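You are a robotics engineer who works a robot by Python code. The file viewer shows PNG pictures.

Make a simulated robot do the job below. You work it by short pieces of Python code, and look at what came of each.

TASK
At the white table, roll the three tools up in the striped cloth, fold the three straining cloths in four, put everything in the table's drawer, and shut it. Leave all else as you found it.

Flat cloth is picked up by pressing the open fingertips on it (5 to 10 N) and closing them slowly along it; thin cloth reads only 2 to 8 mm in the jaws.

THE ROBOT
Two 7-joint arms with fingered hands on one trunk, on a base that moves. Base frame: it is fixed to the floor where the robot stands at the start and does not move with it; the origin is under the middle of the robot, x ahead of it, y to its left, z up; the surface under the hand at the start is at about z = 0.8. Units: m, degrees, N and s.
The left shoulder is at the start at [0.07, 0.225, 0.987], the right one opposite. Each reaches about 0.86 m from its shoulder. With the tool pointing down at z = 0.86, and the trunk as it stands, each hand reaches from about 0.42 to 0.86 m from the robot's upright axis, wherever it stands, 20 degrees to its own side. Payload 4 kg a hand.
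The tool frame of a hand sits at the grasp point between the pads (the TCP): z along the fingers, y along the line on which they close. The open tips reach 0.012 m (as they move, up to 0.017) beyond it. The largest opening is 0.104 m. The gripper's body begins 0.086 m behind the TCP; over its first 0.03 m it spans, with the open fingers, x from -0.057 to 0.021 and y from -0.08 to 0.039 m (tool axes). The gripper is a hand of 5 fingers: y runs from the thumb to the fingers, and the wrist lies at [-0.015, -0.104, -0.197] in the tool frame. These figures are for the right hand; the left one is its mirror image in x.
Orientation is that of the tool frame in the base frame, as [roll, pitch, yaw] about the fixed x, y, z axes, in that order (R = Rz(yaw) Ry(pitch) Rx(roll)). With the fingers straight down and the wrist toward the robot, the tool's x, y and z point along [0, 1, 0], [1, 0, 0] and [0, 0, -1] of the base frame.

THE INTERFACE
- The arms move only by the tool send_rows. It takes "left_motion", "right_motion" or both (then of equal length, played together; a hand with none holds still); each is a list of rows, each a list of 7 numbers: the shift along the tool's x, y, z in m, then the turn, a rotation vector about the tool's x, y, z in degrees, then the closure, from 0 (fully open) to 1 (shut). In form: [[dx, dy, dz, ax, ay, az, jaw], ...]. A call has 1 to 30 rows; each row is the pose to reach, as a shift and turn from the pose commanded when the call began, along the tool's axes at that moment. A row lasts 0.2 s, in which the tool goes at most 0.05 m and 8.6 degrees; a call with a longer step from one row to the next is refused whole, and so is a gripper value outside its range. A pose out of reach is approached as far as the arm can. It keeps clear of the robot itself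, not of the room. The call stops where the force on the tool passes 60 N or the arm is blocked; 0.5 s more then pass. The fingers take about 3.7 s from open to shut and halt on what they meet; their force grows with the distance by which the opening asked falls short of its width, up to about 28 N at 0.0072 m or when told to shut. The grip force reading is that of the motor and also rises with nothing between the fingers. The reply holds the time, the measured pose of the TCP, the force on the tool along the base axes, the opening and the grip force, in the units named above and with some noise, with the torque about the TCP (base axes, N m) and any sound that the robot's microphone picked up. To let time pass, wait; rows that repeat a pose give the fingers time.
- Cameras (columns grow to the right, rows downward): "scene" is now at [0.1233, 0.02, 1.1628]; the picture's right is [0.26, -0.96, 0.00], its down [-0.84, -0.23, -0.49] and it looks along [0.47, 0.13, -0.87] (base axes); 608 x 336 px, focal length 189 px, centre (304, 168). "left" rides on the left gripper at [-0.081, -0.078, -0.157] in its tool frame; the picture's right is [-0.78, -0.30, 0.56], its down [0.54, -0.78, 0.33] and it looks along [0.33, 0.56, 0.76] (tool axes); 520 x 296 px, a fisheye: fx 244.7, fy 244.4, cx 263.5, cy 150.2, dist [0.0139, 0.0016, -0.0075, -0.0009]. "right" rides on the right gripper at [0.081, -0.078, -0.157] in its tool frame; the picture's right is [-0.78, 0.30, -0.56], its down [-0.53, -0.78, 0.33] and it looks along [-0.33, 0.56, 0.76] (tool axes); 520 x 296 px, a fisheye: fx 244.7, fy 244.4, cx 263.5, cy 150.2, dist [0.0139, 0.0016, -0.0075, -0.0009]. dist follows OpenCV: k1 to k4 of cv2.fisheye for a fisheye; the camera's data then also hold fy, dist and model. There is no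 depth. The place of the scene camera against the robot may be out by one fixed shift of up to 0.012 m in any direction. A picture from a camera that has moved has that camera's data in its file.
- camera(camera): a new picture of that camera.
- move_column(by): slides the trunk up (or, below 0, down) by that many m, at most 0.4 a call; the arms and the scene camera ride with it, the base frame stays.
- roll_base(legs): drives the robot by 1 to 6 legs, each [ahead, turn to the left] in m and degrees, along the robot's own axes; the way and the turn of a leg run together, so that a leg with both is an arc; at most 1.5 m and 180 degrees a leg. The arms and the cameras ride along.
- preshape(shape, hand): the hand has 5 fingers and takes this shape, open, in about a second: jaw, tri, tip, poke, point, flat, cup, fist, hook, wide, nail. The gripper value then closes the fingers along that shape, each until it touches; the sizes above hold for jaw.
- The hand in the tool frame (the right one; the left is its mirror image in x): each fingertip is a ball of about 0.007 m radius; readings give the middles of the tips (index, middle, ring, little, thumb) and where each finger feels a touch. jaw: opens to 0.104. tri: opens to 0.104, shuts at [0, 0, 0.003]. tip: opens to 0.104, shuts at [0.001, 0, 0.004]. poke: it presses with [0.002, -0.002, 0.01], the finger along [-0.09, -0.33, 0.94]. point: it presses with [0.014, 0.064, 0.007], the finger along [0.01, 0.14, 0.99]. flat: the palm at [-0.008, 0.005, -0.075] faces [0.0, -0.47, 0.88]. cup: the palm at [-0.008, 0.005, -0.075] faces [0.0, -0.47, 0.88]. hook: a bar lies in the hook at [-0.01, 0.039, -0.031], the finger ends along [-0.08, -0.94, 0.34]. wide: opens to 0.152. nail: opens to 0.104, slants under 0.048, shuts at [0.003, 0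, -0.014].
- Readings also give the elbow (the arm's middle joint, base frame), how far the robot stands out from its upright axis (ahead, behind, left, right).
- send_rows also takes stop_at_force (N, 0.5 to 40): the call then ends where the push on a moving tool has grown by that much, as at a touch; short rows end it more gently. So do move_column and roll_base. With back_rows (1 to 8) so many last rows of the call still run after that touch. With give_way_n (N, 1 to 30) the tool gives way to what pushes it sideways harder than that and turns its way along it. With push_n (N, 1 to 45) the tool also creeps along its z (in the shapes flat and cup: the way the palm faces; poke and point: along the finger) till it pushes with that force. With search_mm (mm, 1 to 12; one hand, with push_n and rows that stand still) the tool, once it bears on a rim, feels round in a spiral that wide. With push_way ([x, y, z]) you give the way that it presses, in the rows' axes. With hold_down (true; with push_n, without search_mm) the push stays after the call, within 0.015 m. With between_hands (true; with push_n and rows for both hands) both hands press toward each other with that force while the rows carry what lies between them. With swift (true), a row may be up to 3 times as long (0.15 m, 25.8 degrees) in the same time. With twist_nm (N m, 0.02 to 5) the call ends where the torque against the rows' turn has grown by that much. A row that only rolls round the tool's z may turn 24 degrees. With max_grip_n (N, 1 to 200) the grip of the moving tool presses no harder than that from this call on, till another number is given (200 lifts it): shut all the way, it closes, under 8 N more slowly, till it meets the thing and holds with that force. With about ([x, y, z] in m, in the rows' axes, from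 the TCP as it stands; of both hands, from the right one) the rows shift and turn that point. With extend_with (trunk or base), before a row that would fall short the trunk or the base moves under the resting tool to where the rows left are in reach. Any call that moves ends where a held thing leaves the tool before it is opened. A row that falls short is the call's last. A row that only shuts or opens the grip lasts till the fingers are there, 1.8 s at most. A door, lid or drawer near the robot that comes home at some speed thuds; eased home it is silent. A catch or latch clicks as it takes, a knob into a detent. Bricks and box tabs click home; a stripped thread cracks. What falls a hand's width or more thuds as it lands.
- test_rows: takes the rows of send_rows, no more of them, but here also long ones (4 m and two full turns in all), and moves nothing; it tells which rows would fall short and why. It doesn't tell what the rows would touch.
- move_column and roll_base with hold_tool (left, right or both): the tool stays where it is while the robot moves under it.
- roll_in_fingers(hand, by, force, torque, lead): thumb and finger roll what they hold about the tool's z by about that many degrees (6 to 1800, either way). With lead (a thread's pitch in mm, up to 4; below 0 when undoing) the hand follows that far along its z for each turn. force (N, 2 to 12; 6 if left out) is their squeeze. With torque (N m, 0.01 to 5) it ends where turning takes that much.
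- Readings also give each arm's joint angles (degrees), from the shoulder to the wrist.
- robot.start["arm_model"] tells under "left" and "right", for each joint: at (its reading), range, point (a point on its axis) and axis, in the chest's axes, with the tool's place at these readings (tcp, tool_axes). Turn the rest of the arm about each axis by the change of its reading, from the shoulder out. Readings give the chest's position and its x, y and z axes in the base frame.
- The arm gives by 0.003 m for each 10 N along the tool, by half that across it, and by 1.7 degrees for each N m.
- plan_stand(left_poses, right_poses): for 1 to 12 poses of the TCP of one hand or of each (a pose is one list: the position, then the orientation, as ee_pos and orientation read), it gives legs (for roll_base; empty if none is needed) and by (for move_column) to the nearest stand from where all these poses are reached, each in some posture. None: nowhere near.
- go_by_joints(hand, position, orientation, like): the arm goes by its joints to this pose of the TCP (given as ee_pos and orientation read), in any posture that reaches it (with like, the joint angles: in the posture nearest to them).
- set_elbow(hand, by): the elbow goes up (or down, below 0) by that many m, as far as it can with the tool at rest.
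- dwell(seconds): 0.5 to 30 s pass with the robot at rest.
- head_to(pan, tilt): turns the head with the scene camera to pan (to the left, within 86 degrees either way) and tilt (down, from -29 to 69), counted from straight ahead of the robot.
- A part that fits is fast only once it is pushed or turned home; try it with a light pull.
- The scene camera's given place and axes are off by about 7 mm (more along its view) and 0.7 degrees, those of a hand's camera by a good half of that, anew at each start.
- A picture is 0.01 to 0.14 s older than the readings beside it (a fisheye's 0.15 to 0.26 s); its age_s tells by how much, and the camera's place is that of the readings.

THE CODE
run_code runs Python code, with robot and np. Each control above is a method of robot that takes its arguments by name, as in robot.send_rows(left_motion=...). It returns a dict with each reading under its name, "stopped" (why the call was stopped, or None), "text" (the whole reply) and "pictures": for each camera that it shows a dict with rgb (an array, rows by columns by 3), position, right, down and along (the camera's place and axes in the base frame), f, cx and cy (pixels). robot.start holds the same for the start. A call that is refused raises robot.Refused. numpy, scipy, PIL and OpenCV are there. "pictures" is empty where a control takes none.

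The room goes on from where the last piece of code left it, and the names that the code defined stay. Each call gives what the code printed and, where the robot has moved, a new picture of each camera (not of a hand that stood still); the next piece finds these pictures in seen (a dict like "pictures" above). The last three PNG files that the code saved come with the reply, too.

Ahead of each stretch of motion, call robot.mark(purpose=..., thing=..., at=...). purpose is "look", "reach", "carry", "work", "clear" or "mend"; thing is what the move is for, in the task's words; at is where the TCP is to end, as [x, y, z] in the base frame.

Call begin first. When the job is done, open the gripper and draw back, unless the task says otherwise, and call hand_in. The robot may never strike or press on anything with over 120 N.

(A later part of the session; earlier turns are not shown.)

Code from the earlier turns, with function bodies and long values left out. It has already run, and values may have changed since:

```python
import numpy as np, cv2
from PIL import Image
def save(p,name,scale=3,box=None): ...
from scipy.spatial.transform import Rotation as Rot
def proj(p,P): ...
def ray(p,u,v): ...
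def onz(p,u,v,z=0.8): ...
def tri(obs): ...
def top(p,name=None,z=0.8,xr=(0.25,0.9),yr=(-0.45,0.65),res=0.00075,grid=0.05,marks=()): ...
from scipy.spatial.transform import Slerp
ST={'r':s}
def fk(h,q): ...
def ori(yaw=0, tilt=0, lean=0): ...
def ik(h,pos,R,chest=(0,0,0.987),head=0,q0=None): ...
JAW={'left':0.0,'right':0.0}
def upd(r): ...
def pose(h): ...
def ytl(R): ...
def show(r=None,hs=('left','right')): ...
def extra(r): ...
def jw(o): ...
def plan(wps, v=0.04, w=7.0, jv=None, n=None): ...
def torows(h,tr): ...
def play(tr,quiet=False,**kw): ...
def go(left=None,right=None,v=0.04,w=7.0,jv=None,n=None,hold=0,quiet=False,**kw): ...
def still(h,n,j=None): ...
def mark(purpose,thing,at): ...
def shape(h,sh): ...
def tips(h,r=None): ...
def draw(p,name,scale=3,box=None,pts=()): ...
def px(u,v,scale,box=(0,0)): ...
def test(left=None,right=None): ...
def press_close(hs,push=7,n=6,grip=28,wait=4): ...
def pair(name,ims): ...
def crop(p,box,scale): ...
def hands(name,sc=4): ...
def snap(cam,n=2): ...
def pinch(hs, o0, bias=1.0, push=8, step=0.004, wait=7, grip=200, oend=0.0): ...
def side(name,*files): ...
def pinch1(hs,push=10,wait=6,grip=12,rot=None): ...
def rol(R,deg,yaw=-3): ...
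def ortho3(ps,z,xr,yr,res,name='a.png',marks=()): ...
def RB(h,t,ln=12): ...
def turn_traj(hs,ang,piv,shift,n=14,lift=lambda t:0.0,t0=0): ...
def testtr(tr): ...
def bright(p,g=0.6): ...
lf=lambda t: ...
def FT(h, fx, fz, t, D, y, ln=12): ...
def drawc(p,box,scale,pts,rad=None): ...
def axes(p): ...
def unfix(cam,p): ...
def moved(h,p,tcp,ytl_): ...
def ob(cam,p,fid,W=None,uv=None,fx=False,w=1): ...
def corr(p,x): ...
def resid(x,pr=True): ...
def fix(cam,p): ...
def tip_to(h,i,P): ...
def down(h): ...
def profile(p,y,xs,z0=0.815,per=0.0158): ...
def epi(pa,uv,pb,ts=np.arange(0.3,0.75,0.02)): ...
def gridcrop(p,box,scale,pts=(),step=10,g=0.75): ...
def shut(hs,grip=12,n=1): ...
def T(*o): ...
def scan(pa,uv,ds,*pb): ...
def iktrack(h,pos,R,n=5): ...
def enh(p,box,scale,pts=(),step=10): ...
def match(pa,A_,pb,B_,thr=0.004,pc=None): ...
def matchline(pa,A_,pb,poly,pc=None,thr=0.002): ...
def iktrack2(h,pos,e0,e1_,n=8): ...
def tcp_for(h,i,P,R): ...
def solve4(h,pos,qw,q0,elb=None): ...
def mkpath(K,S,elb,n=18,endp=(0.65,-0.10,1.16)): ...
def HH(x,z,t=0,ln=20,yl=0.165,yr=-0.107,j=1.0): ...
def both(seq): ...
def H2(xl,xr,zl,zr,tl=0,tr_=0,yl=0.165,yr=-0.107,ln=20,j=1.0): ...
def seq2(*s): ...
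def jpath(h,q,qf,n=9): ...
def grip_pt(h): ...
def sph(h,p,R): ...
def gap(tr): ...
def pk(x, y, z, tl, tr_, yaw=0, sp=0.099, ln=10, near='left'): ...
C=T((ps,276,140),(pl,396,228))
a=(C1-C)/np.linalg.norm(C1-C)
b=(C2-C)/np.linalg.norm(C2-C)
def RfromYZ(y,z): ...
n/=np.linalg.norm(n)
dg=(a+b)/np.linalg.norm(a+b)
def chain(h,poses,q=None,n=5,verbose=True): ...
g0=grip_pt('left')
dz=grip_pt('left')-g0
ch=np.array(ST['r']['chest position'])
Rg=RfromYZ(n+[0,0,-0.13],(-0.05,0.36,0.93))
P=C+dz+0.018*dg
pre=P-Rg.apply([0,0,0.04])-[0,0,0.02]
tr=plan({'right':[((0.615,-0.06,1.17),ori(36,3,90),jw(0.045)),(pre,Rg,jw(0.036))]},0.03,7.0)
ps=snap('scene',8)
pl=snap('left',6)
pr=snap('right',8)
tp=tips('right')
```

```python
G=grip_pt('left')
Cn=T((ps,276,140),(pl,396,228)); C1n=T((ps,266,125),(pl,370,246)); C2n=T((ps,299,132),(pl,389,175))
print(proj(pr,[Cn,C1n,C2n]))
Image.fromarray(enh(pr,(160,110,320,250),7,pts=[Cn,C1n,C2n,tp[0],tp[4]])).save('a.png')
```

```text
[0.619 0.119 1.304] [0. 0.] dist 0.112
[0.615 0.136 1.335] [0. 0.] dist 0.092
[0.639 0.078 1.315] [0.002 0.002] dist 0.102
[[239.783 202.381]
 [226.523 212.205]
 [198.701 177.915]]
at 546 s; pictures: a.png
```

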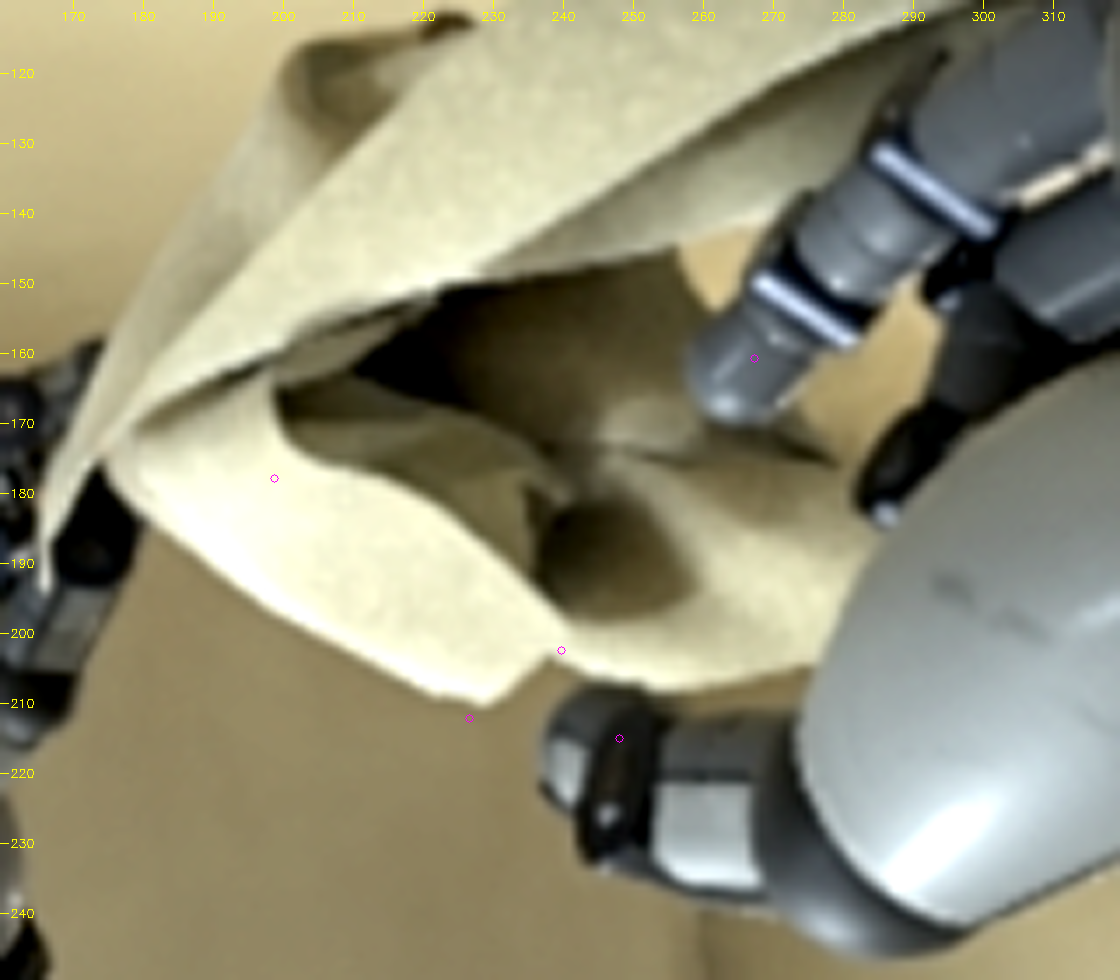

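```python
P=Cn+0.019*dg
tgt=P-Rg.apply([0,-0.001,0.004])
mark('reach','beige straining cloth',tgt)
go(right=[(tgt-Rg.apply([0,0,0.03]),Rg,jw(0.03)),(tgt,Rg,jw(0.028))],v=0.015,quiet=True)
ps=snap('scene',4); pl=snap('left',4); pr=snap('right',4)
tp=tips('right')
pair('a.png',[enh(ps,(245,90,325,170),7,pts=list(tp[[0,4]])),enh(pl,(340,175,420,255),7,pts=list(tp[[0,4]])),enh(pr,(210,140,290,220),7,pts=list(tp[[0,4]]))])
```

```text
at 548 s; pictures: scene, right, a.png
```

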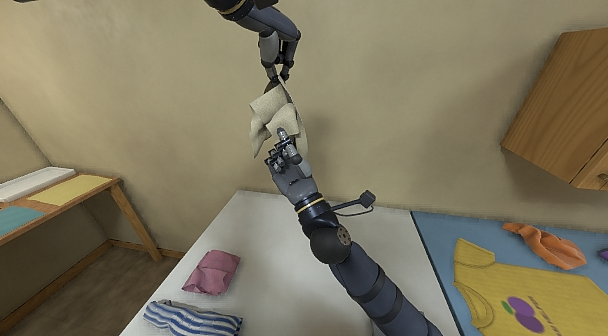

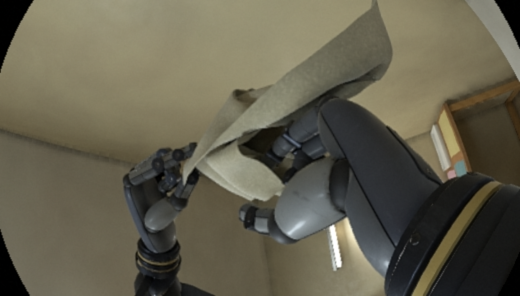

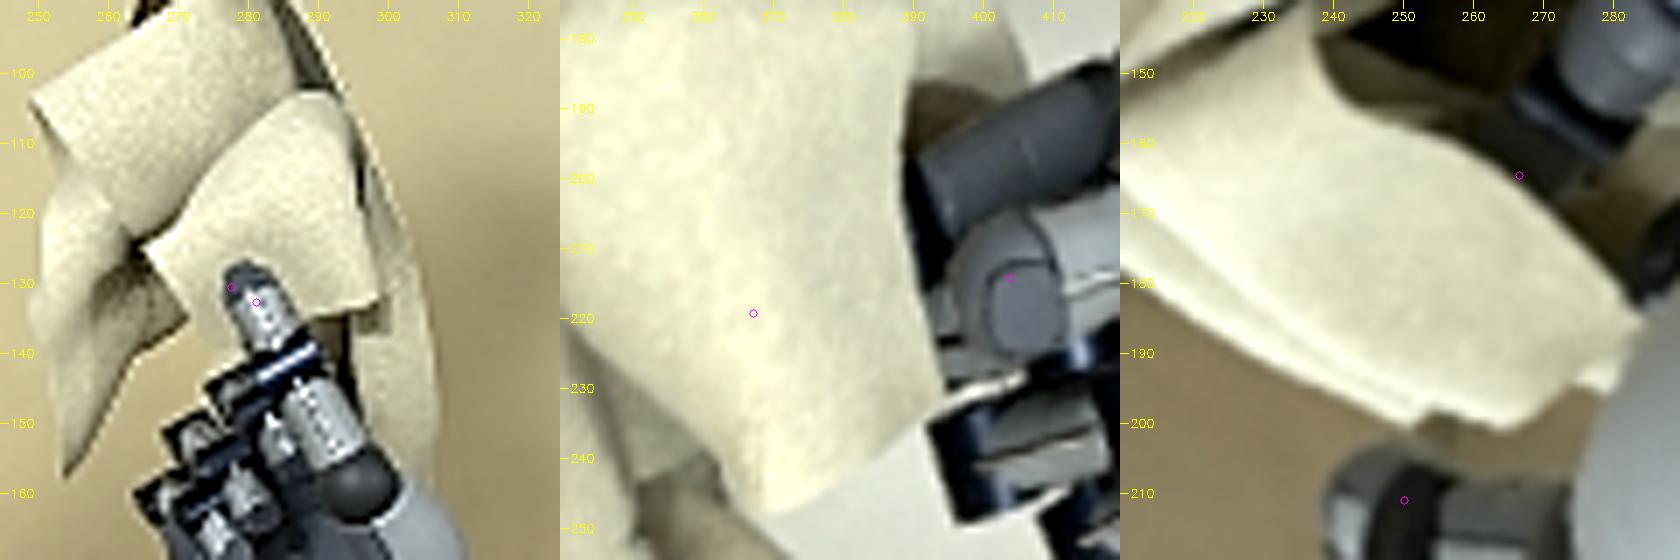

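```python
shut(['right'],12,2); JAW['right']=1.0
ps=snap('scene',4); pl=snap('left',4); pr=snap('right',4)
tp=tips('right')
pair('a.png',[enh(ps,(245,90,325,170),7,pts=list(tp[[0,4]])),enh(pl,(340,175,420,255),7,pts=list(tp[[0,4]])),enh(pr,(210,140,290,220),7,pts=list(tp[[0,4]]))])
print('diag in tool',pose('right')[1].inv().apply(dg))
Lw=[((0.675,0.175,1.375),ori(-35,-12,-15),1.0),((0.665,0.175,1.28),ori(-25,-5,-55),1.0)]
Rw=[((0.63,0.075,1.32),ori(26,8,115),1.0),((0.635,0.05,1.30),ori(30,0,65),1.0)]
tr=plan({'left':Lw,'right':Rw},0.03,7.0); print(gap(tr)); testtr(tr)
print(np.round([np.linalg.norm(x[0]-y[0]) for x,y in zip(tr['left'],tr['right'])],3))
for o in [(30,0,-41),(50,0,-41),(70,0,-41),(50,-15,-41),(50,0,-25)]:
    chain('right',[(w[0],w[1]) for w in Rw]+[((0.64,0.04,1.29),ori(*o))],verbose=True)
```

```text
t 549.8 stopped None
  right [0.6237, 0.1116, 1.3168] ytl [ 24.4  13.7 159.6] F [-2.8, 0.5, -1.1] open 0.0 grip 11.8 q [39, 2, -48, 110, 135, 19, 45]
   > right joints allow a turn about the tool's z of: [160.0, -10.0]
right [0.001 0.005 0.004] [-0.001 -0.007  0.004] 0.0123
diag in tool [ 0.703 -0.118  0.701]
[0.067 0.069 0.074 0.08  0.085 0.085 0.086 0.085 0.083 0.082 0.08  0.079 0.079 0.079 0.081 0.083 0.084]
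  every row is in reach
[0.101 0.102 0.105 0.109 0.113 0.118 0.121 0.123 0.123 0.123 0.123 0.123 0.124 0.125 0.127 0.129 0.13 ]
[0.63  0.075 1.32 ] [ 26.   8. 115.] [ 74.  34. -66. 105. 147.  -8.  48.] 0.0 0.0 elbow [ 0.47 -0.4   1.15] wrist [ 0.6  -0.13  1.24]
[0.635 0.05  1.3  ] [30.  0. 65.] [101.  36. -79.  91. 131. -43.  42.] 0.0 0.0 elbow [ 0.46 -0.4   1.27] wrist [ 0.64 -0.16  1.37]
[0.64 0.04 1.29] [ 30.  -0. -41.] [ 142.   -0. -107.   87.   90.  -82.   38.] 0.0 0.0 elbow [ 0.4  -0.21  1.47] wrist [0.49 0.09 1.45]
[0.63  0.075 1.32 ] [ 26.   8. 115.] [ 74.  34. -66. 105. 147.  -8.  48.] 0.0 0.0 elbow [ 0.47 -0.4   1.15] wrist [ 0.6  -0.13  1.24]
[0.635 0.05  1.3  ] [30.  0. 65.] [101.  36. -79.  91. 131. -43.  42.] 0.0 0.0 elbow [ 0.46 -0.4   1.27] wrist [ 0.64 -0.16  1.37]
[0.64 0.04 1.29] [ 50.   0. -41.] [ 138.   11. -101.   97.   85.  -72.   26.] 0.0 0.0 elbow [ 0.41 -0.27  1.46] wrist [0.48 0.04 1.45]
[0.63  0.075 1.32 ] [ 26.   8. 115.] [ 74.  34. -66. 105. 147.  -8.  48.] 0.0 0.0 elbow [ 0.47 -0.4   1.15] wrist [ 0.6  -0.13  1.24]
[0.635 0.05  1.3  ] [30.  0. 65.] [101.  36. -79.  91. 131. -43.  42.] 0.0 0.0 elbow [ 0.46 -0.4   1.27] wrist [ 0.64 -0.16  1.37]
[0.64 0.04 1.29] [ 70.   0. -41.] [131.  20. -94. 102.  84. -63.   8.] 0.0 0.0 elbow [ 0.43 -0.32  1.42] wrist [ 0.49 -0.02  1.45]
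[0.63  0.075 1.32 ] [ 26.   8. 115.] [ 74.  34. -66. 105. 147.  -8.  48.] 0.0 0.0 elbow [ 0.47 -0.4   1.15] wrist [ 0.6  -0.13  1.24]
[0.635 0.05  1.3  ] [30.  0. 65.] [101.  36. -79.  91. 131. -43.  42.] 0.0 0.0 elbow [ 0.46 -0.4   1.27] wrist [ 0.64 -0.16  1.37]
[0.64 0.04 1.29] [ 50. -15. -41.] [ 139.   16. -103.  108.   69.  -66.   46.] 0.0 0.0 elbow [ 0.41 -0.3   1.46] wrist [0.46 0.01 1.42]
[0.63  0.075 1.32 ] [ 26.   8. 115.] [ 74.  34. -66. 105. 147.  -8.  48.] 0.0 0.0 elbow [ 0.47 -0.4   1.15] wrist [ 0.6  -0.13  1.24]
[0.635 0.05  1.3  ] [30.  0. 65.] [101.  36. -79.  91. 131. -43.  42.] 0.0 0.0 elbow [ 0.46 -0.4   1.27] wrist [ 0.64 -0.16  1.37]
[0.64 0.04 1.29] [ 50.   0. -25.] [133.  15. -96.  91.  95. -70.  22.] 0.0 0.0 elbow [ 0.43 -0.29  1.44] wrist [0.52 0.   1.48]
at 551 s; pictures: scene, right, a.png
```

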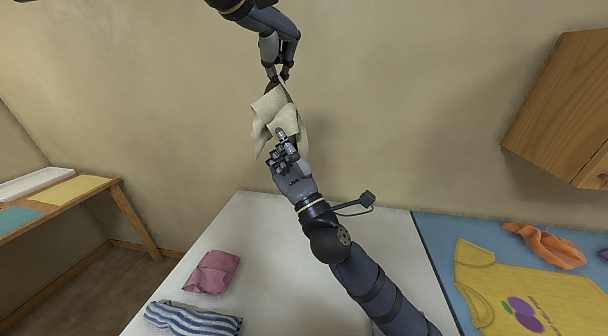

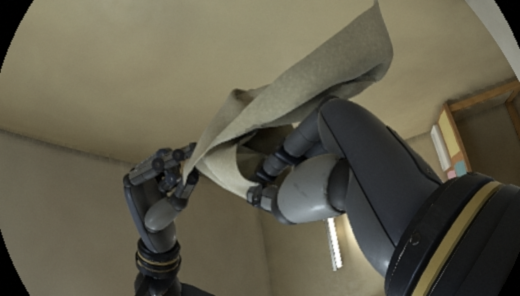

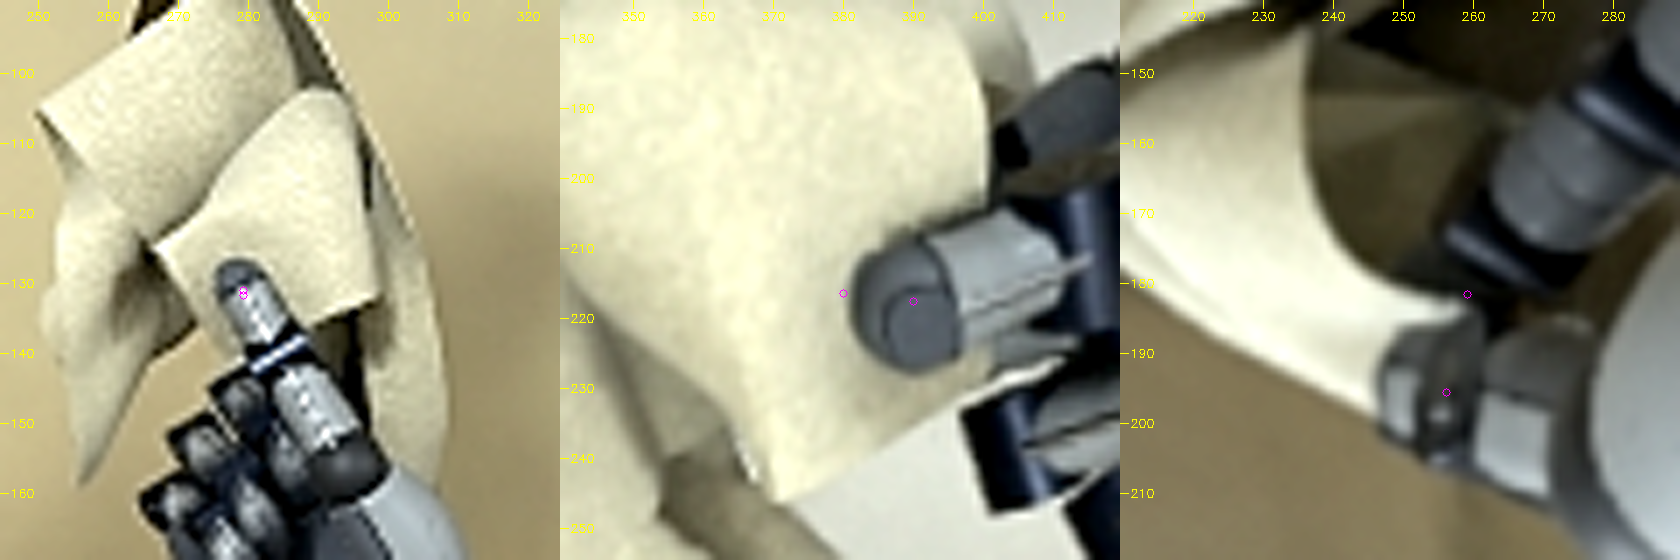

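```python
mark('work','beige straining cloth',Rw[-1][0])
play(tr,quiet=True)
mark('clear','beige straining cloth',(0.665,0.24,1.27))
pL,RL=pose('left')
upd(robot.send_rows(left_motion=still('left',1,jw(0.03))))
ps=snap('scene',3); save(ps,'a.png',2); show()
```

```text
t 555.9 stopped None
  left [0.6656, 0.1757, 1.2806] ytl [-24.7  -5.  -54.7] F [2.2, 0.5, 5.1] open 0.0304 grip 0.0 q [112, 59, -94, 86, 147, -57, 13]
  right [0.6353, 0.05, 1.3008] ytl [30.2 -0.4 64.8] F [-0.2, 1.1, 1.7] open 0.0 grip 12.4 q [96, 35, -71, 91, 124, -47, 46]
at 557 s; pictures: scene, right, left, a.png
```

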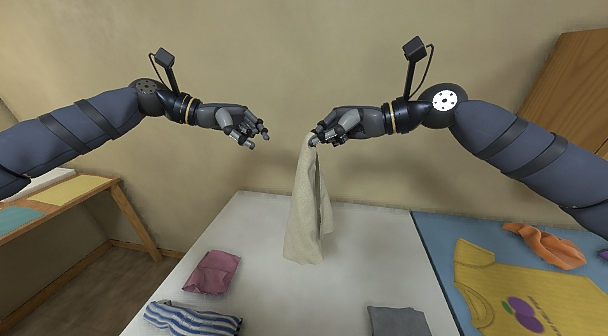

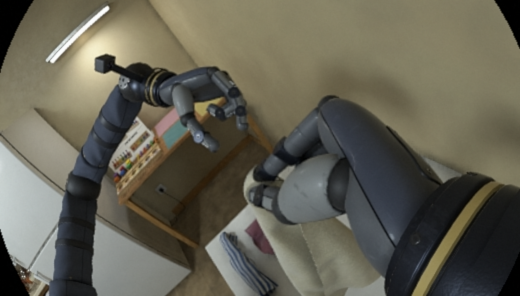

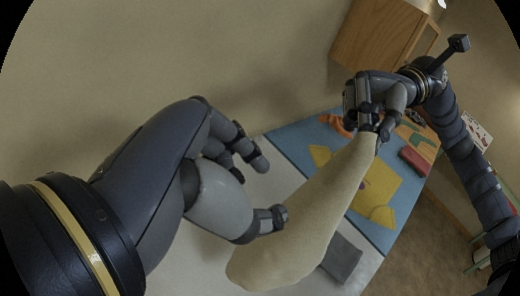

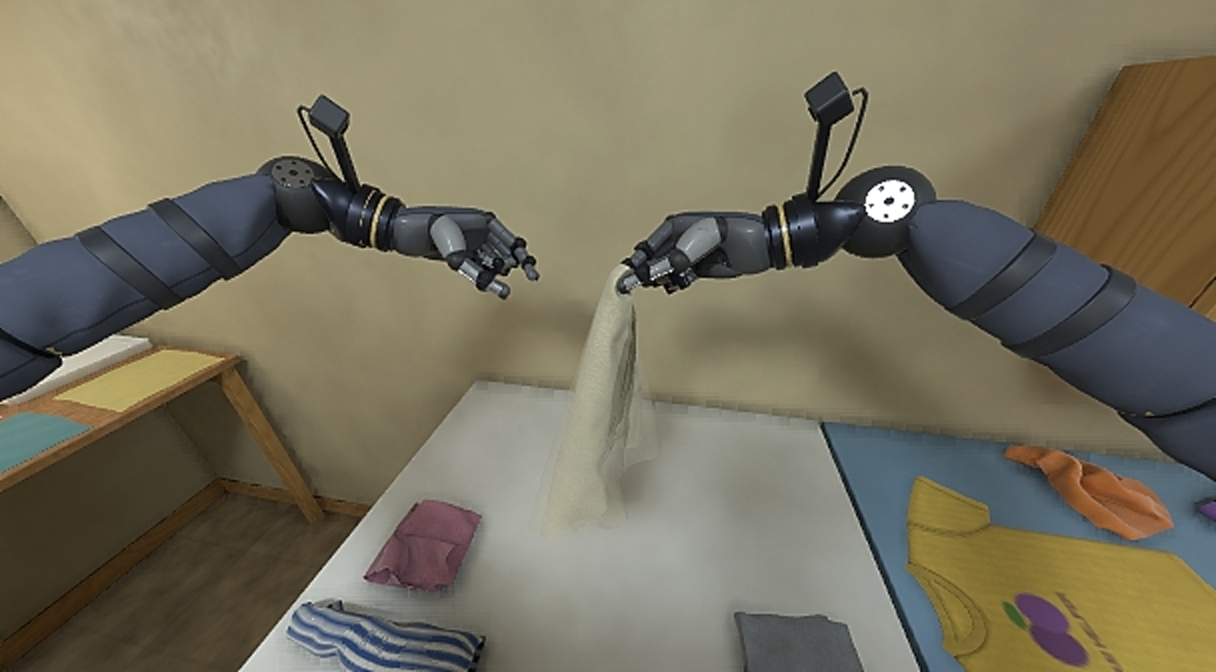

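```python
import time
time.sleep(3)
ps=snap('scene',8); pl=snap('left',8); pr=snap('right',8)
G=grip_pt('right')
Image.fromarray(enh(ps,(255,115,360,285),7)).save('a.png')
Image.fromarray(enh(pl,(215,90,420,296),5)).save('b.png')
Image.fromarray(enh(pr,(220,140,400,296),6)).save('c.png')
```

```text
at 562 s; pictures: a.png, b.png, c.png
```

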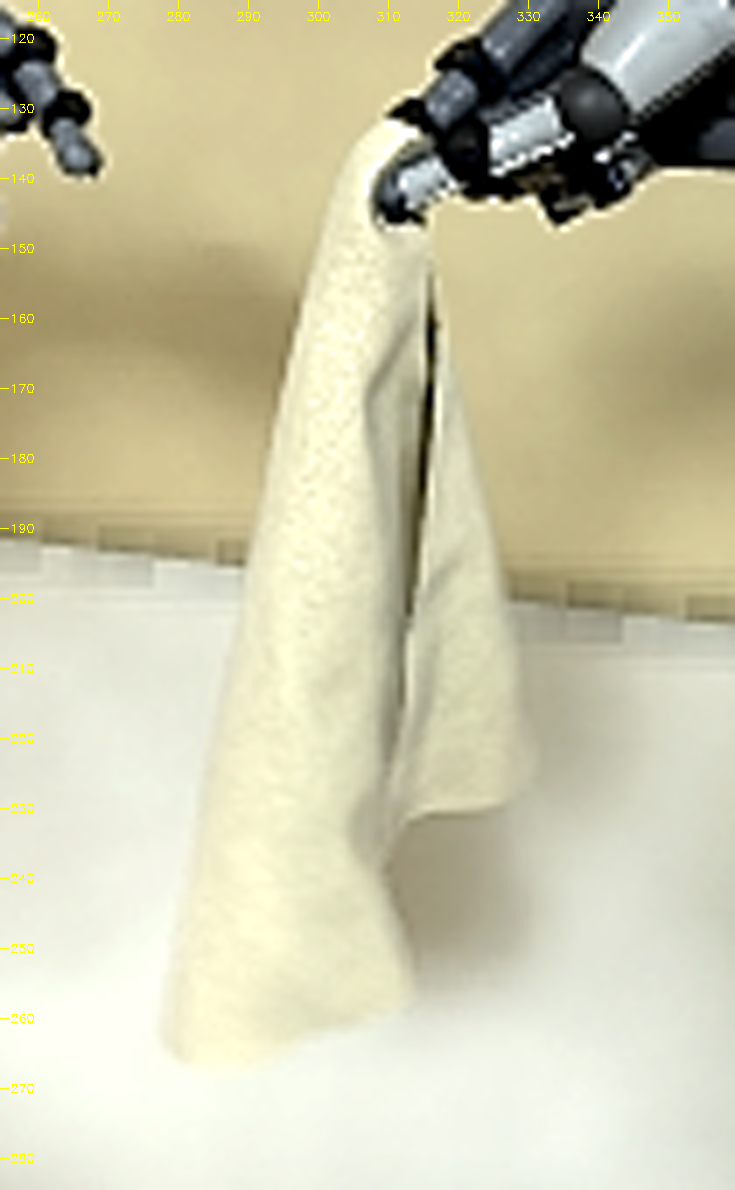

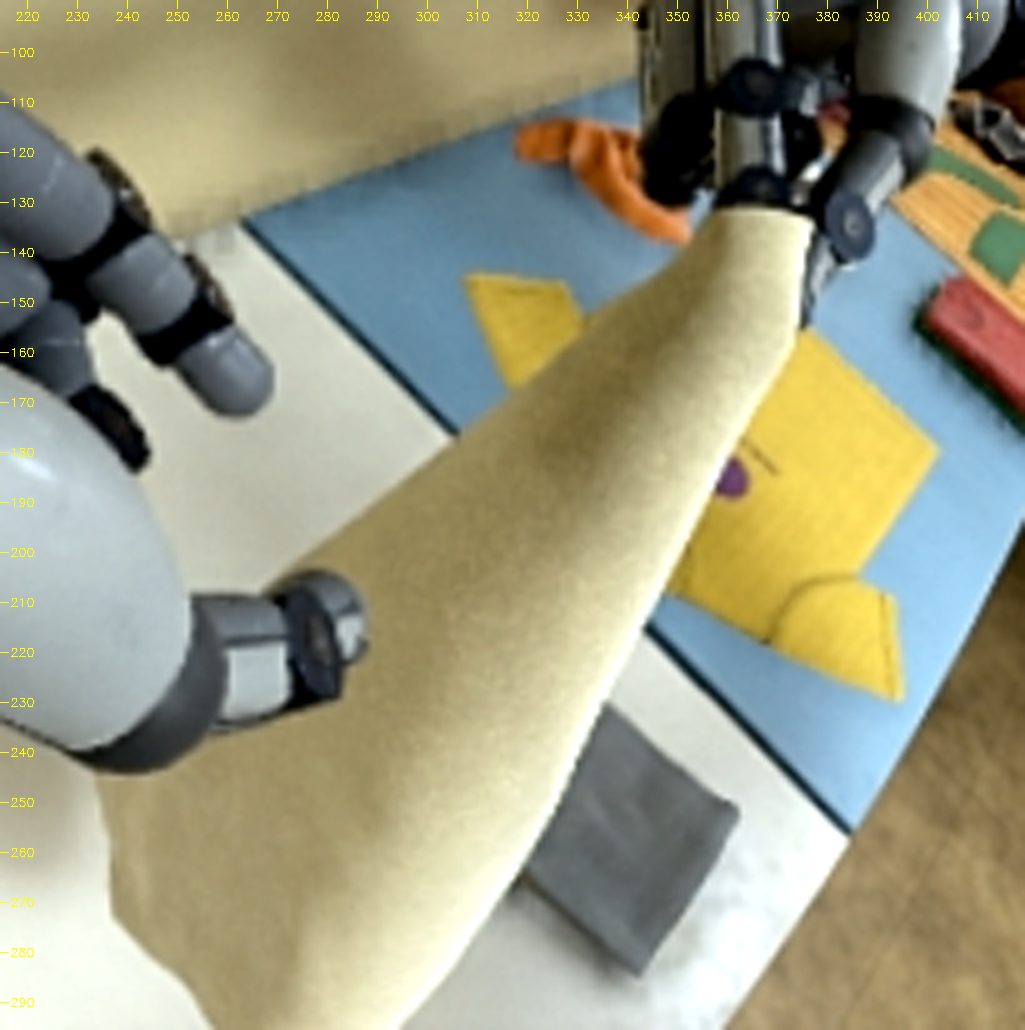

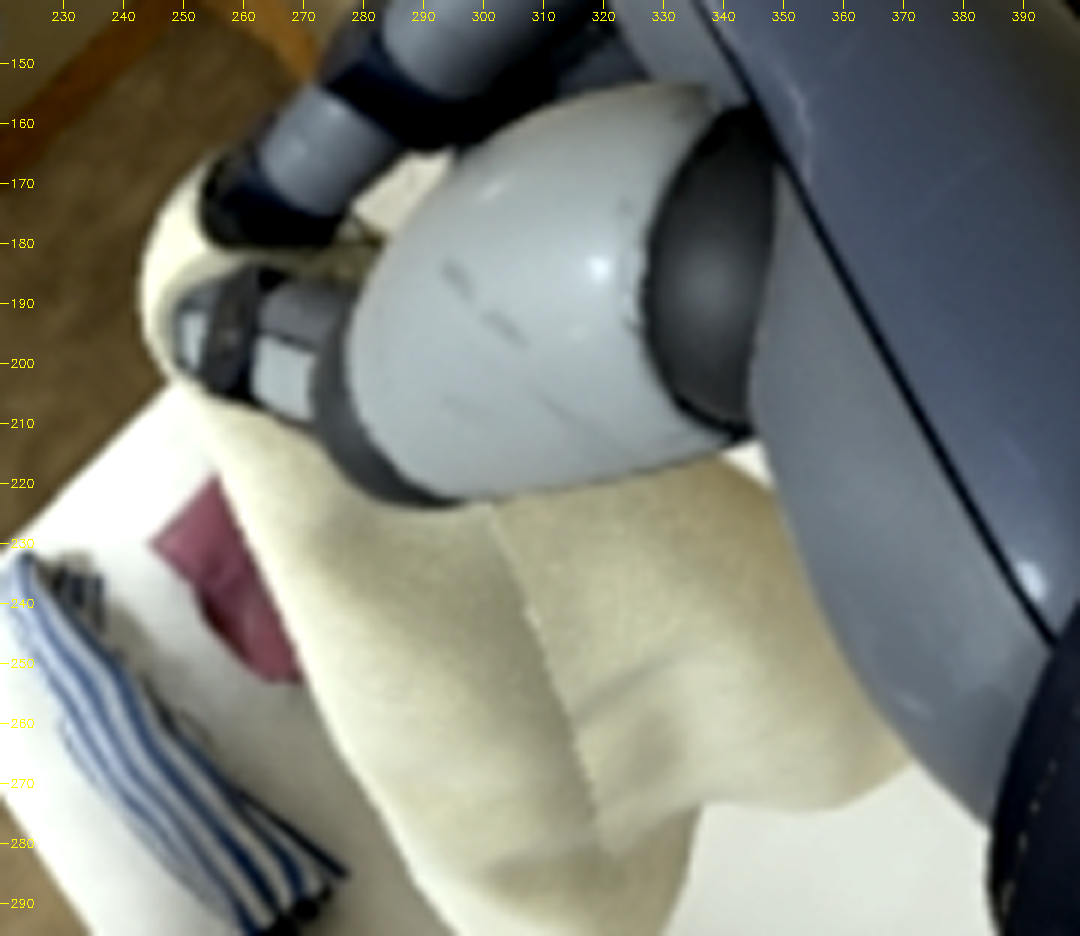

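```python
T((ps,311,235),(pr,320,281))
for o in [(80,0,-50),(100,0,-50),(120,0,-50)]:
    L=[((0.64,0.04,1.30),ori(50,0,10)),((0.64,0.03,1.29),ori(*o))]
    chain('right',L); test(right=L)
for o in [(-10,0,-85),(-30,0,-85),(10,0,-85)]:
    chain('left',[((0.63,0.21,1.03),ori(*o))])
```

```text
[0.602 0.046 1.063] [0.002 0.002] dist 0.238
[0.64 0.04 1.3 ] [50. -0. 10.] [116.  20. -79.  77. 110. -76.  18.] 0.0 0.0 elbow [ 0.47 -0.32  1.36] wrist [ 0.61 -0.07  1.49]
[0.64 0.03 1.29] [ 80.  -0. -50.] [122.  26. -86. 110.  74. -63.  -1.] 0.0 0.0 elbow [ 0.45 -0.35  1.38] wrist [ 0.48 -0.05  1.43]
  every row is in reach
[0.64 0.04 1.3 ] [50. -0. 10.] [116.  20. -79.  77. 110. -76.  18.] 0.0 0.0 elbow [ 0.47 -0.32  1.36] wrist [ 0.61 -0.07  1.49]
[0.64 0.03 1.29] [100.   0. -50.] [112.  32. -76. 108.  88. -55. -31.] 0.0 0.0 elbow [ 0.46 -0.38  1.33] wrist [ 0.52 -0.1   1.43]
  every row is in reach
[0.64 0.04 1.3 ] [50. -0. 10.] [116.  20. -79.  77. 110. -76.  18.] 0.0 0.0 elbow [ 0.47 -0.32  1.36] wrist [ 0.61 -0.07  1.49]
[0.64 0.03 1.29] [120.   0. -50.] [100.  32. -64. 100. 106. -60. -64.] 0.0 0.0 elbow [ 0.48 -0.38  1.27] wrist [ 0.57 -0.13  1.43]
  every row is in reach
[0.63 0.21 1.03] [-10.  -0. -85.] [ 28.  66. -44.  96. 163. -41. -14.] 0.0 0.0 elbow [0.27 0.52 1.09] wrist [0.56 0.42 1.03]
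[0.63 0.21 1.03] [-30.  -0. -85.] [ 50.  58. -63.  77. 163. -67. -14.] 0.0 0.0 elbow [0.34 0.5  1.1 ] wrist [0.64 0.43 1.03]
[0.63 0.21 1.03] [ 10.   0. -85.] [  4.  67. -23. 113. 163. -13. -16.] 0.0 0.0 elbow [0.22 0.52 1.08] wrist [0.49 0.39 1.03]
at 562 s; pictures: scene
```

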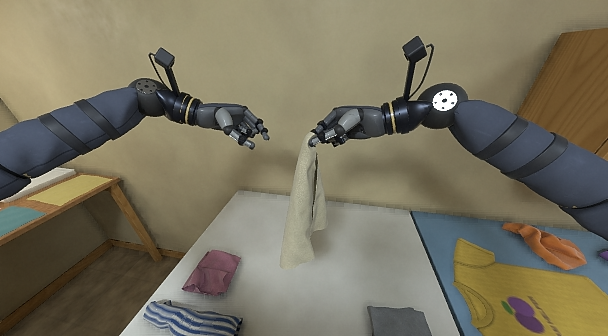

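```python
mark('reach','beige straining cloth',(0.62,0.21,1.04))
tr=plan({'right':[((0.64,0.04,1.30),ori(52,0,10),1.0),((0.64,0.03,1.29),ori(100,0,-50),1.0)],
         'left':[((0.645,0.225,1.16),ori(-12,0,-68),jw(0.03)),((0.62,0.21,1.04),ori(0,0,-80),jw(0.03))]},0.03,6.0)
print(gap(tr)); testtr(tr); play(tr)
time.sleep(3)
ps=snap('scene',8); pl=snap('left',8); pr=snap('right',8)
G=grip_pt('right')
Image.fromarray(enh(ps,(235,115,380,295),6)).save('a.png')
save(pl,'b.png',2); save(pr,'c.png',2)
```

```text
[0.087 0.094 0.105 0.115 0.126 0.137 0.147 0.157 0.166 0.175 0.183 0.19  0.197 0.204 0.211 0.218 0.225 0.231 0.237 0.243 0.249 0.254 0.259 0.264 0.268 0.27
 0.271]
  every row is in reach
t 567.7 stopped None
  right [0.6395, 0.0301, 1.2897] ytl [ 99.9   0.  -49.7] F [-1.2, 0.6, 0.2] open 0.0 grip 11.9 q [111, 32, -75, 107, 87, -56, -31]
  left [0.6199, 0.2095, 1.0401] ytl [ -0.5  -0.1 -80. ] F [3.4, 0.8, 5.0] open 0.0304 grip 0.1 q [20, 73, -38, 109, 162, -24, -13]
   > left joints allow a turn about the tool's z of: [160.0, -180.0]
   > right joints allow a turn about the tool's z of: [110.0, -160.0]
at 570 s; pictures: scene, right, left, a.png, b.png, c.png
```

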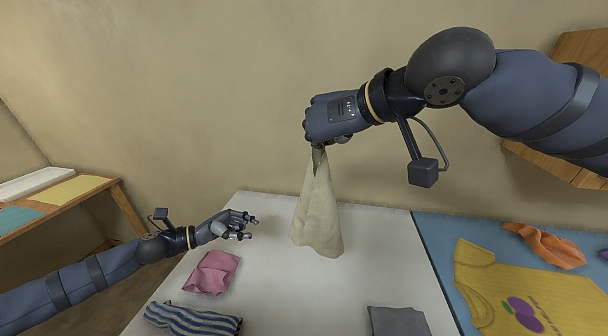

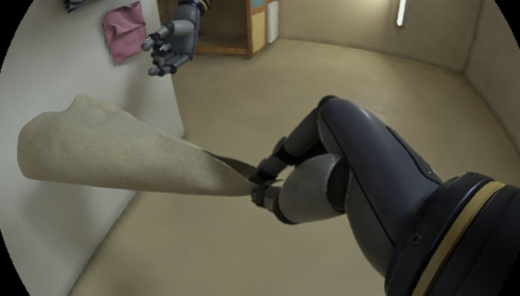

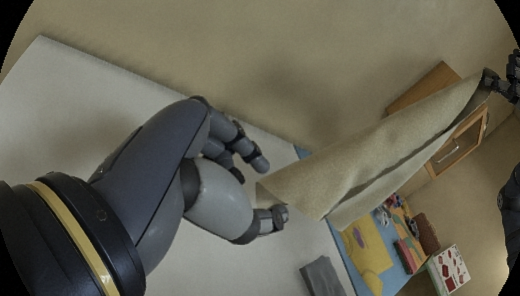

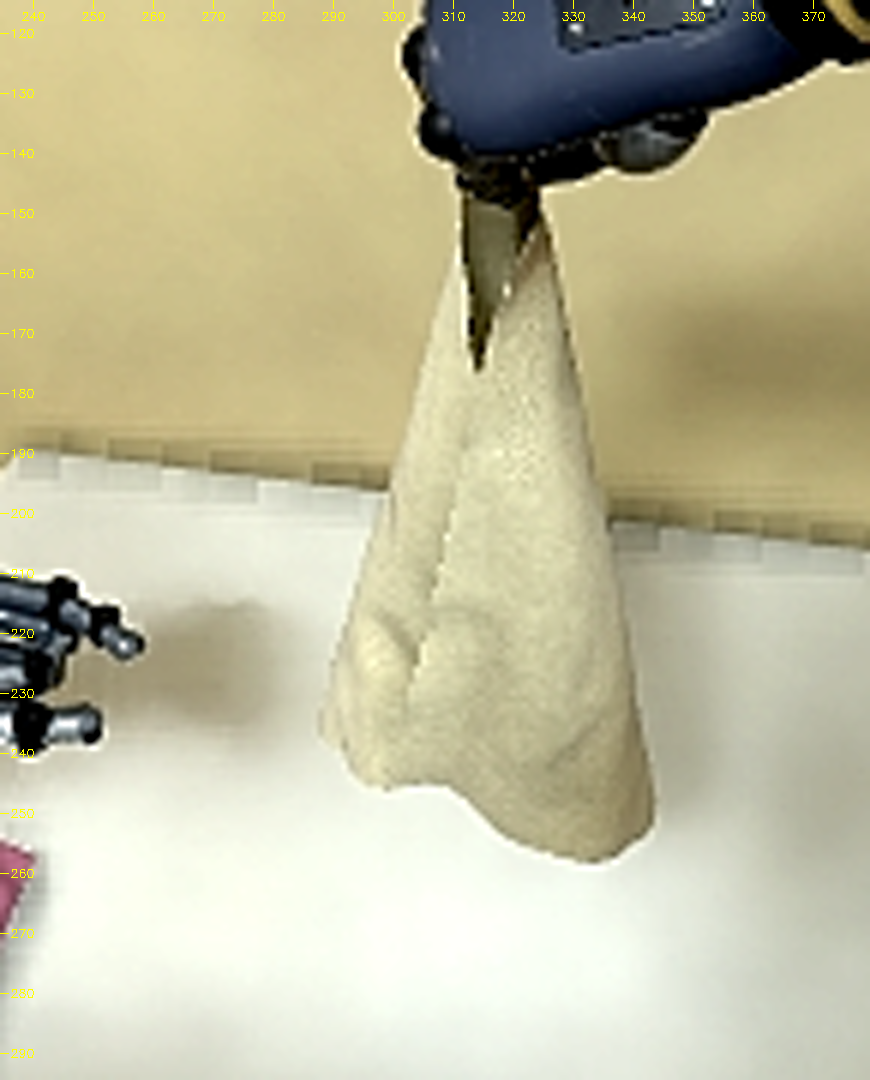

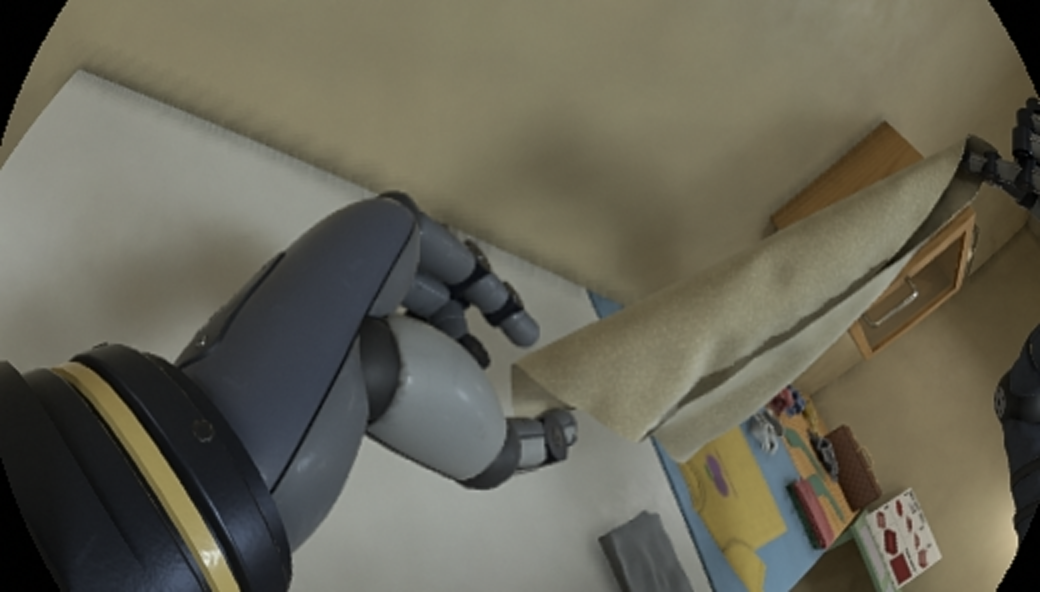

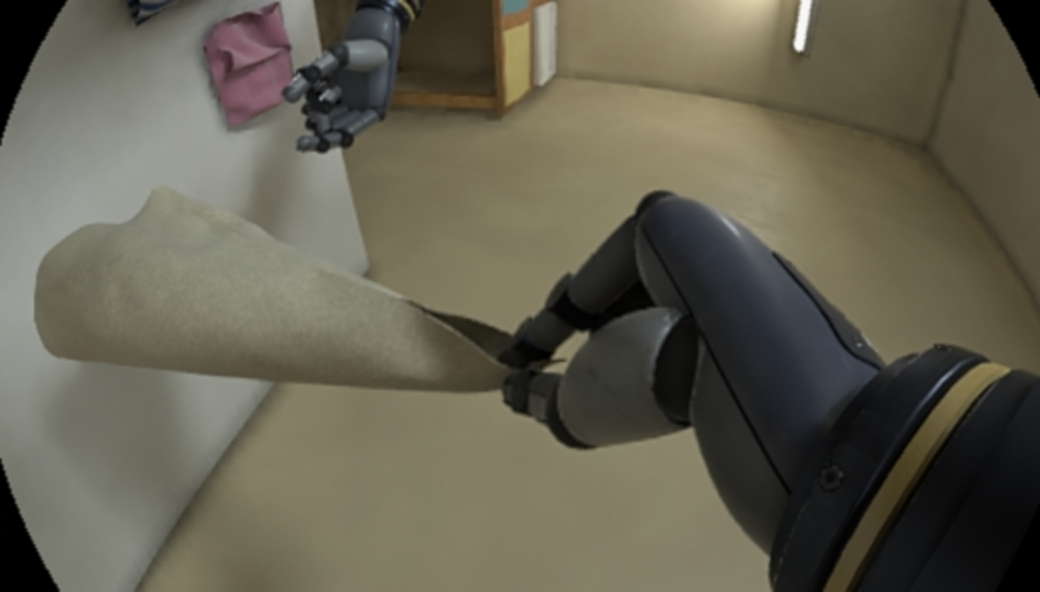

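```python
ps=snap('scene',10); pl=snap('left',10); pr=snap('right',10)
Image.fromarray(enh(ps,(280,195,350,265),13)).save('a.png')
Image.fromarray(enh(pl,(280,140,420,245),9)).save('b.png')
Image.fromarray(enh(pr,(10,80,170,190),8)).save('c.png')
```

```text
at 570 s; pictures: a.png, b.png, c.png
```

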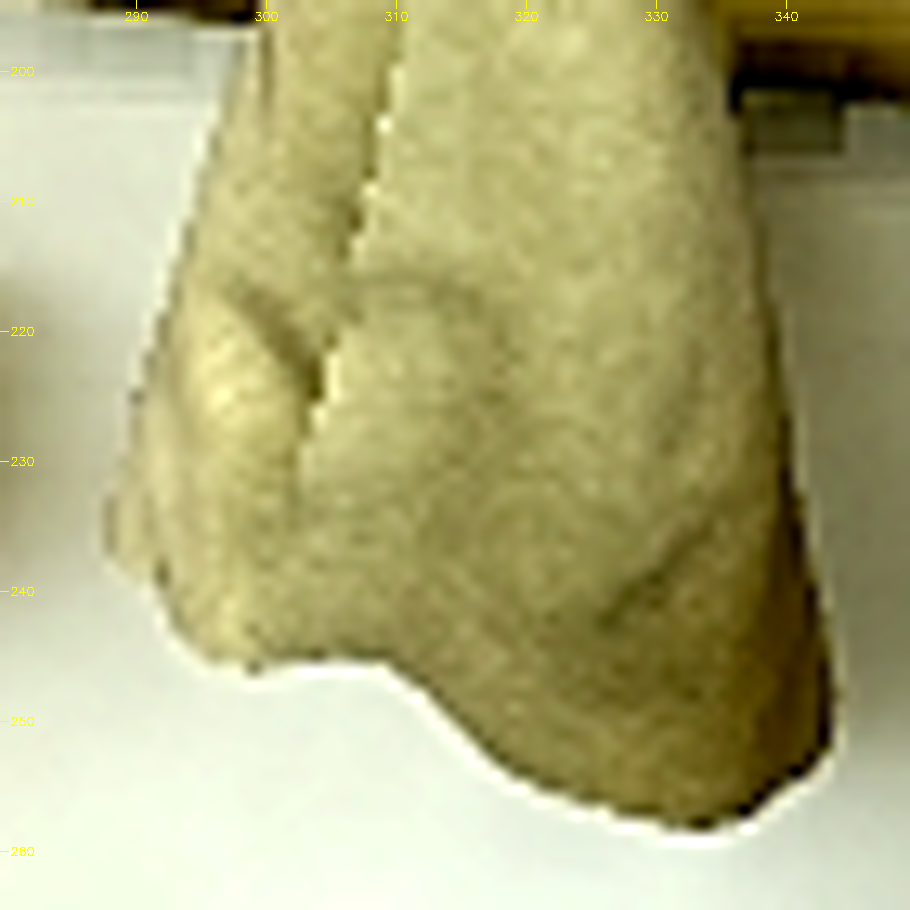

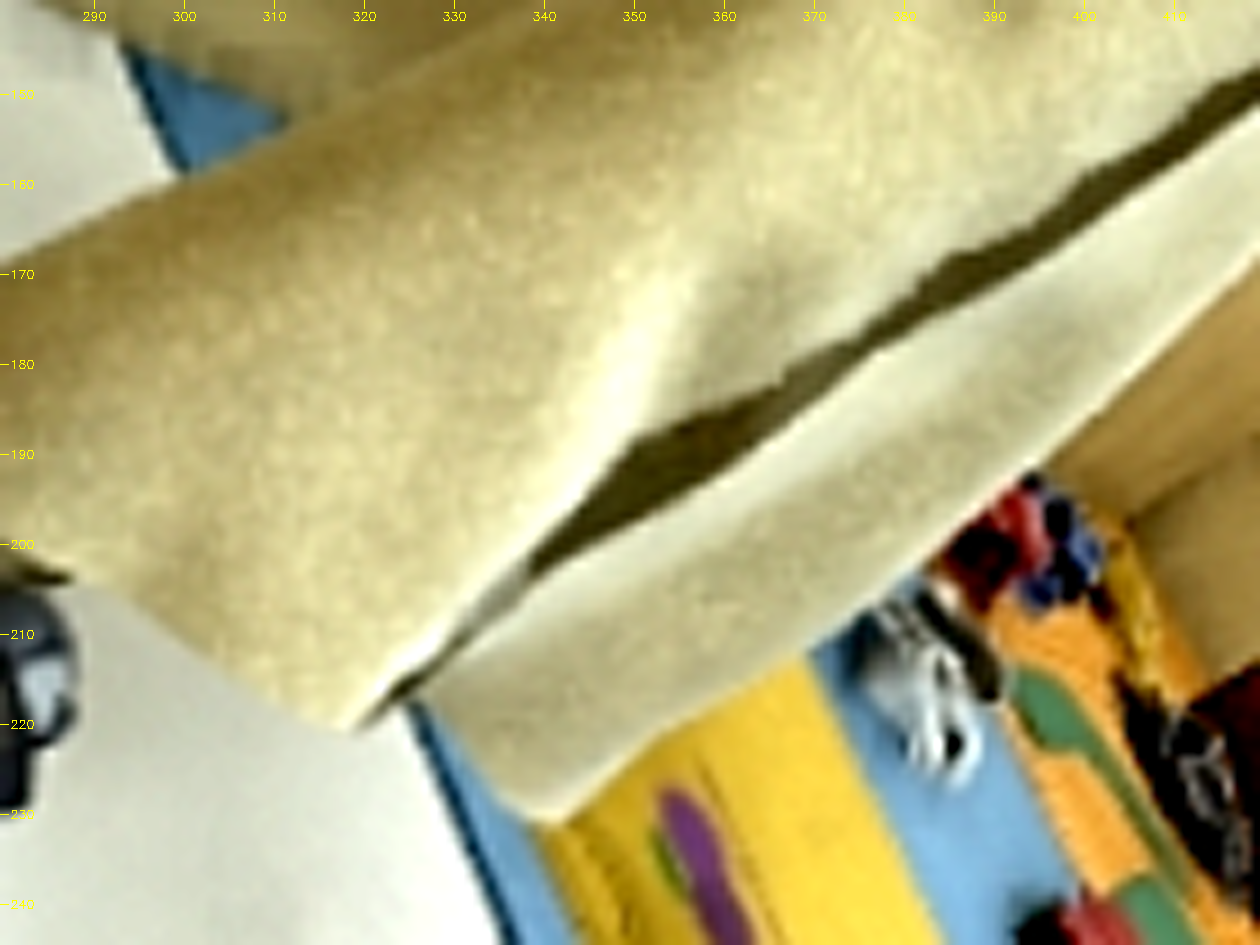

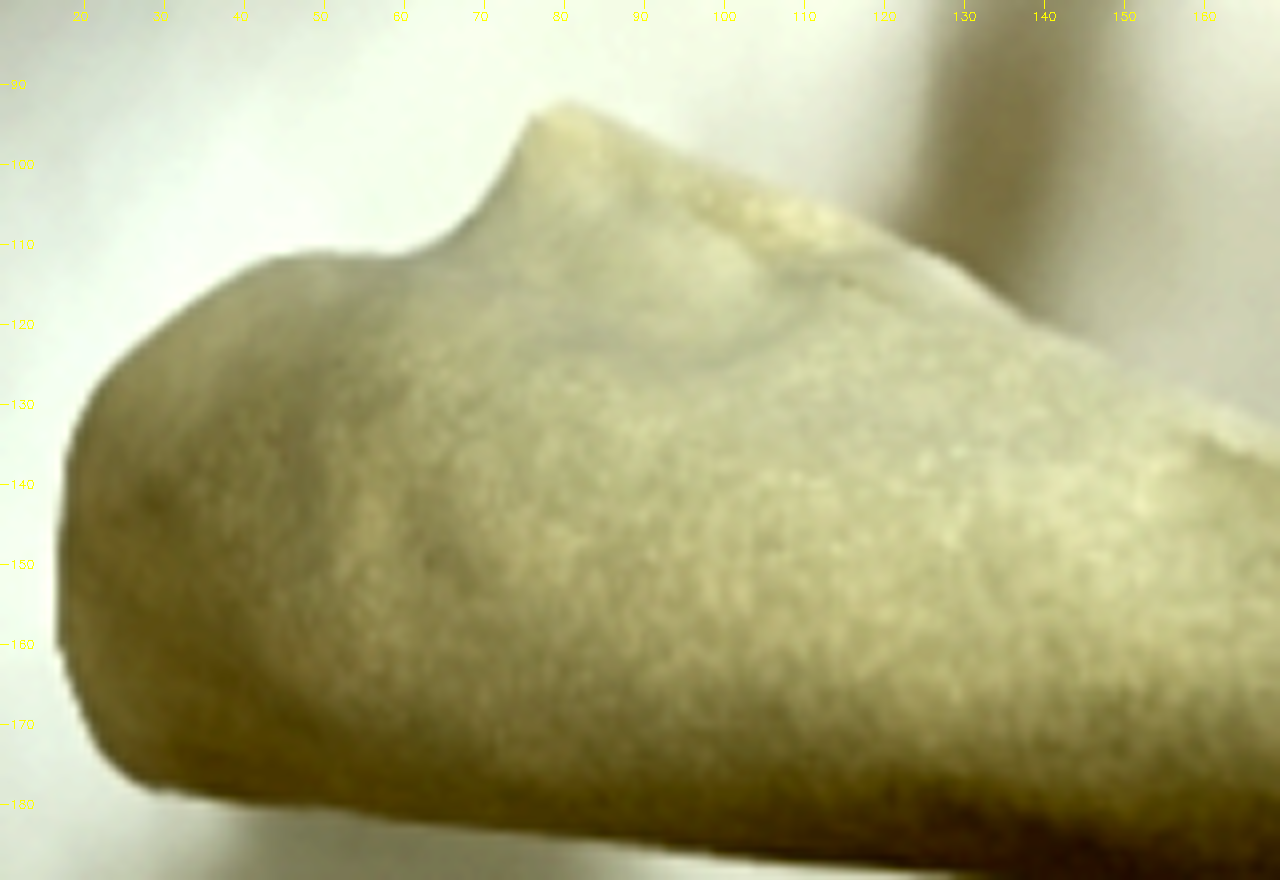

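```python
B=T((ps,299.5,245.5),(pl,319,220.5),(pr,76,95)); T((ps,299.5,245.5),(pl,319,220.5)); T((pl,319,220.5),(pr,76,95));T((ps,299.5,245.5),(pr,76,95))
hem=[(319,220.5),(328,212.5),(338,204),(350,197),(362,190),(378,178),(400,164),(420,150)]
matchline(ps,[(301,238),(302.5,231),(304,224),(306,216),(308,208),(310,198)],pl,hem,pr,thr=0.002)
print('ridge of wing a')
matchline(ps,[(296,219),(297,225),(297,243)],pl,[(356,166),(350,180),(342,195),(330,207),(318,219),(305,213)],pr,thr=0.003)
print('lower hem b')
matchline(ps,[(304,245),(309,245),(315,251),(322,256),(333,258)],pr,[(76,95),(72,103),(66,109),(58,112),(45,112),(30,121),(20,133),(17,150),(19,170)],pl,thr=0.002)
print(pl['position'],ps['position'],pr['position'])
```

```text
[0.611 0.076 1.002] [0.002 0.001 0.001] dist 0.29
[0.612 0.076 1.002] [0.001 0.001] dist 0.291
[0.61  0.077 1.002] [0. 0.] dist 0.291
[0.608 0.075 1.008] [0. 0.] dist 0.284
(301, 238)
     [334.8 206.7] [0.617, 0.072, 1.027] 0.0001 d 0.264 [84.0, 103.0]
(302.5, 231)
     [352.5 195.5] [0.618, 0.068, 1.054] 0.0001 d 0.237 [93.0, 107.0]
(304, 224)
     [369.6 184.3] [0.619, 0.064, 1.079] 0.0002 d 0.212 [102.0, 111.0]
(306, 216)
     [387.3 172.1] [0.621, 0.059, 1.105] 0.0001 d 0.185 [113.0, 117.0]
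(308, 208)
     [405.3 160.3] [0.621, 0.054, 1.132] 0.0002 d 0.159 [126.0, 122.0]
(310, 198)
ridge of wing a
(296, 219)
     [353.8 171.2] [0.637, 0.088, 1.075] 0.0002 d 0.219 [118.0, 111.0]
(297, 225)
     [348.3 183.2] [0.629, 0.084, 1.061] 0.0002 d 0.232 [108.0, 107.0]
(297, 243)
     [321.2 215.8] [0.613, 0.083, 1.01] 0.0001 d 0.283 [82.0, 95.0]
     [305. 213.] [0.627, 0.085, 0.992] 0.0002 d 0.301 [81.0, 101.0]
lower hem b
(304, 245)
     [ 71.1 103.9] [0.616, 0.064, 1.002] 0.0 d 0.288 [323.0, 217.0]
(309, 245)
     [ 65.2 109.3] [0.614, 0.05, 1.006] 0.0 d 0.283 [330.0, 217.0]
(315, 251)
     [ 50.5 112. ] [0.607, 0.032, 0.994] 0.0001 d 0.295 [331.0, 225.0]
(322, 256)
     [ 36.3 117.2] [0.602, 0.013, 0.984] 0.0 d 0.306 [333.0, 230.0]
(333, 258)
     [ 21.1 131.7] [0.603, -0.017, 0.98] 0.0 d 0.313 [339.0, 230.0]
[0.539 0.356 1.145] [0.278 0.014 1.444] [ 0.484 -0.081  1.332]
at 570 s; pictures: none, as the robot has not moved
```

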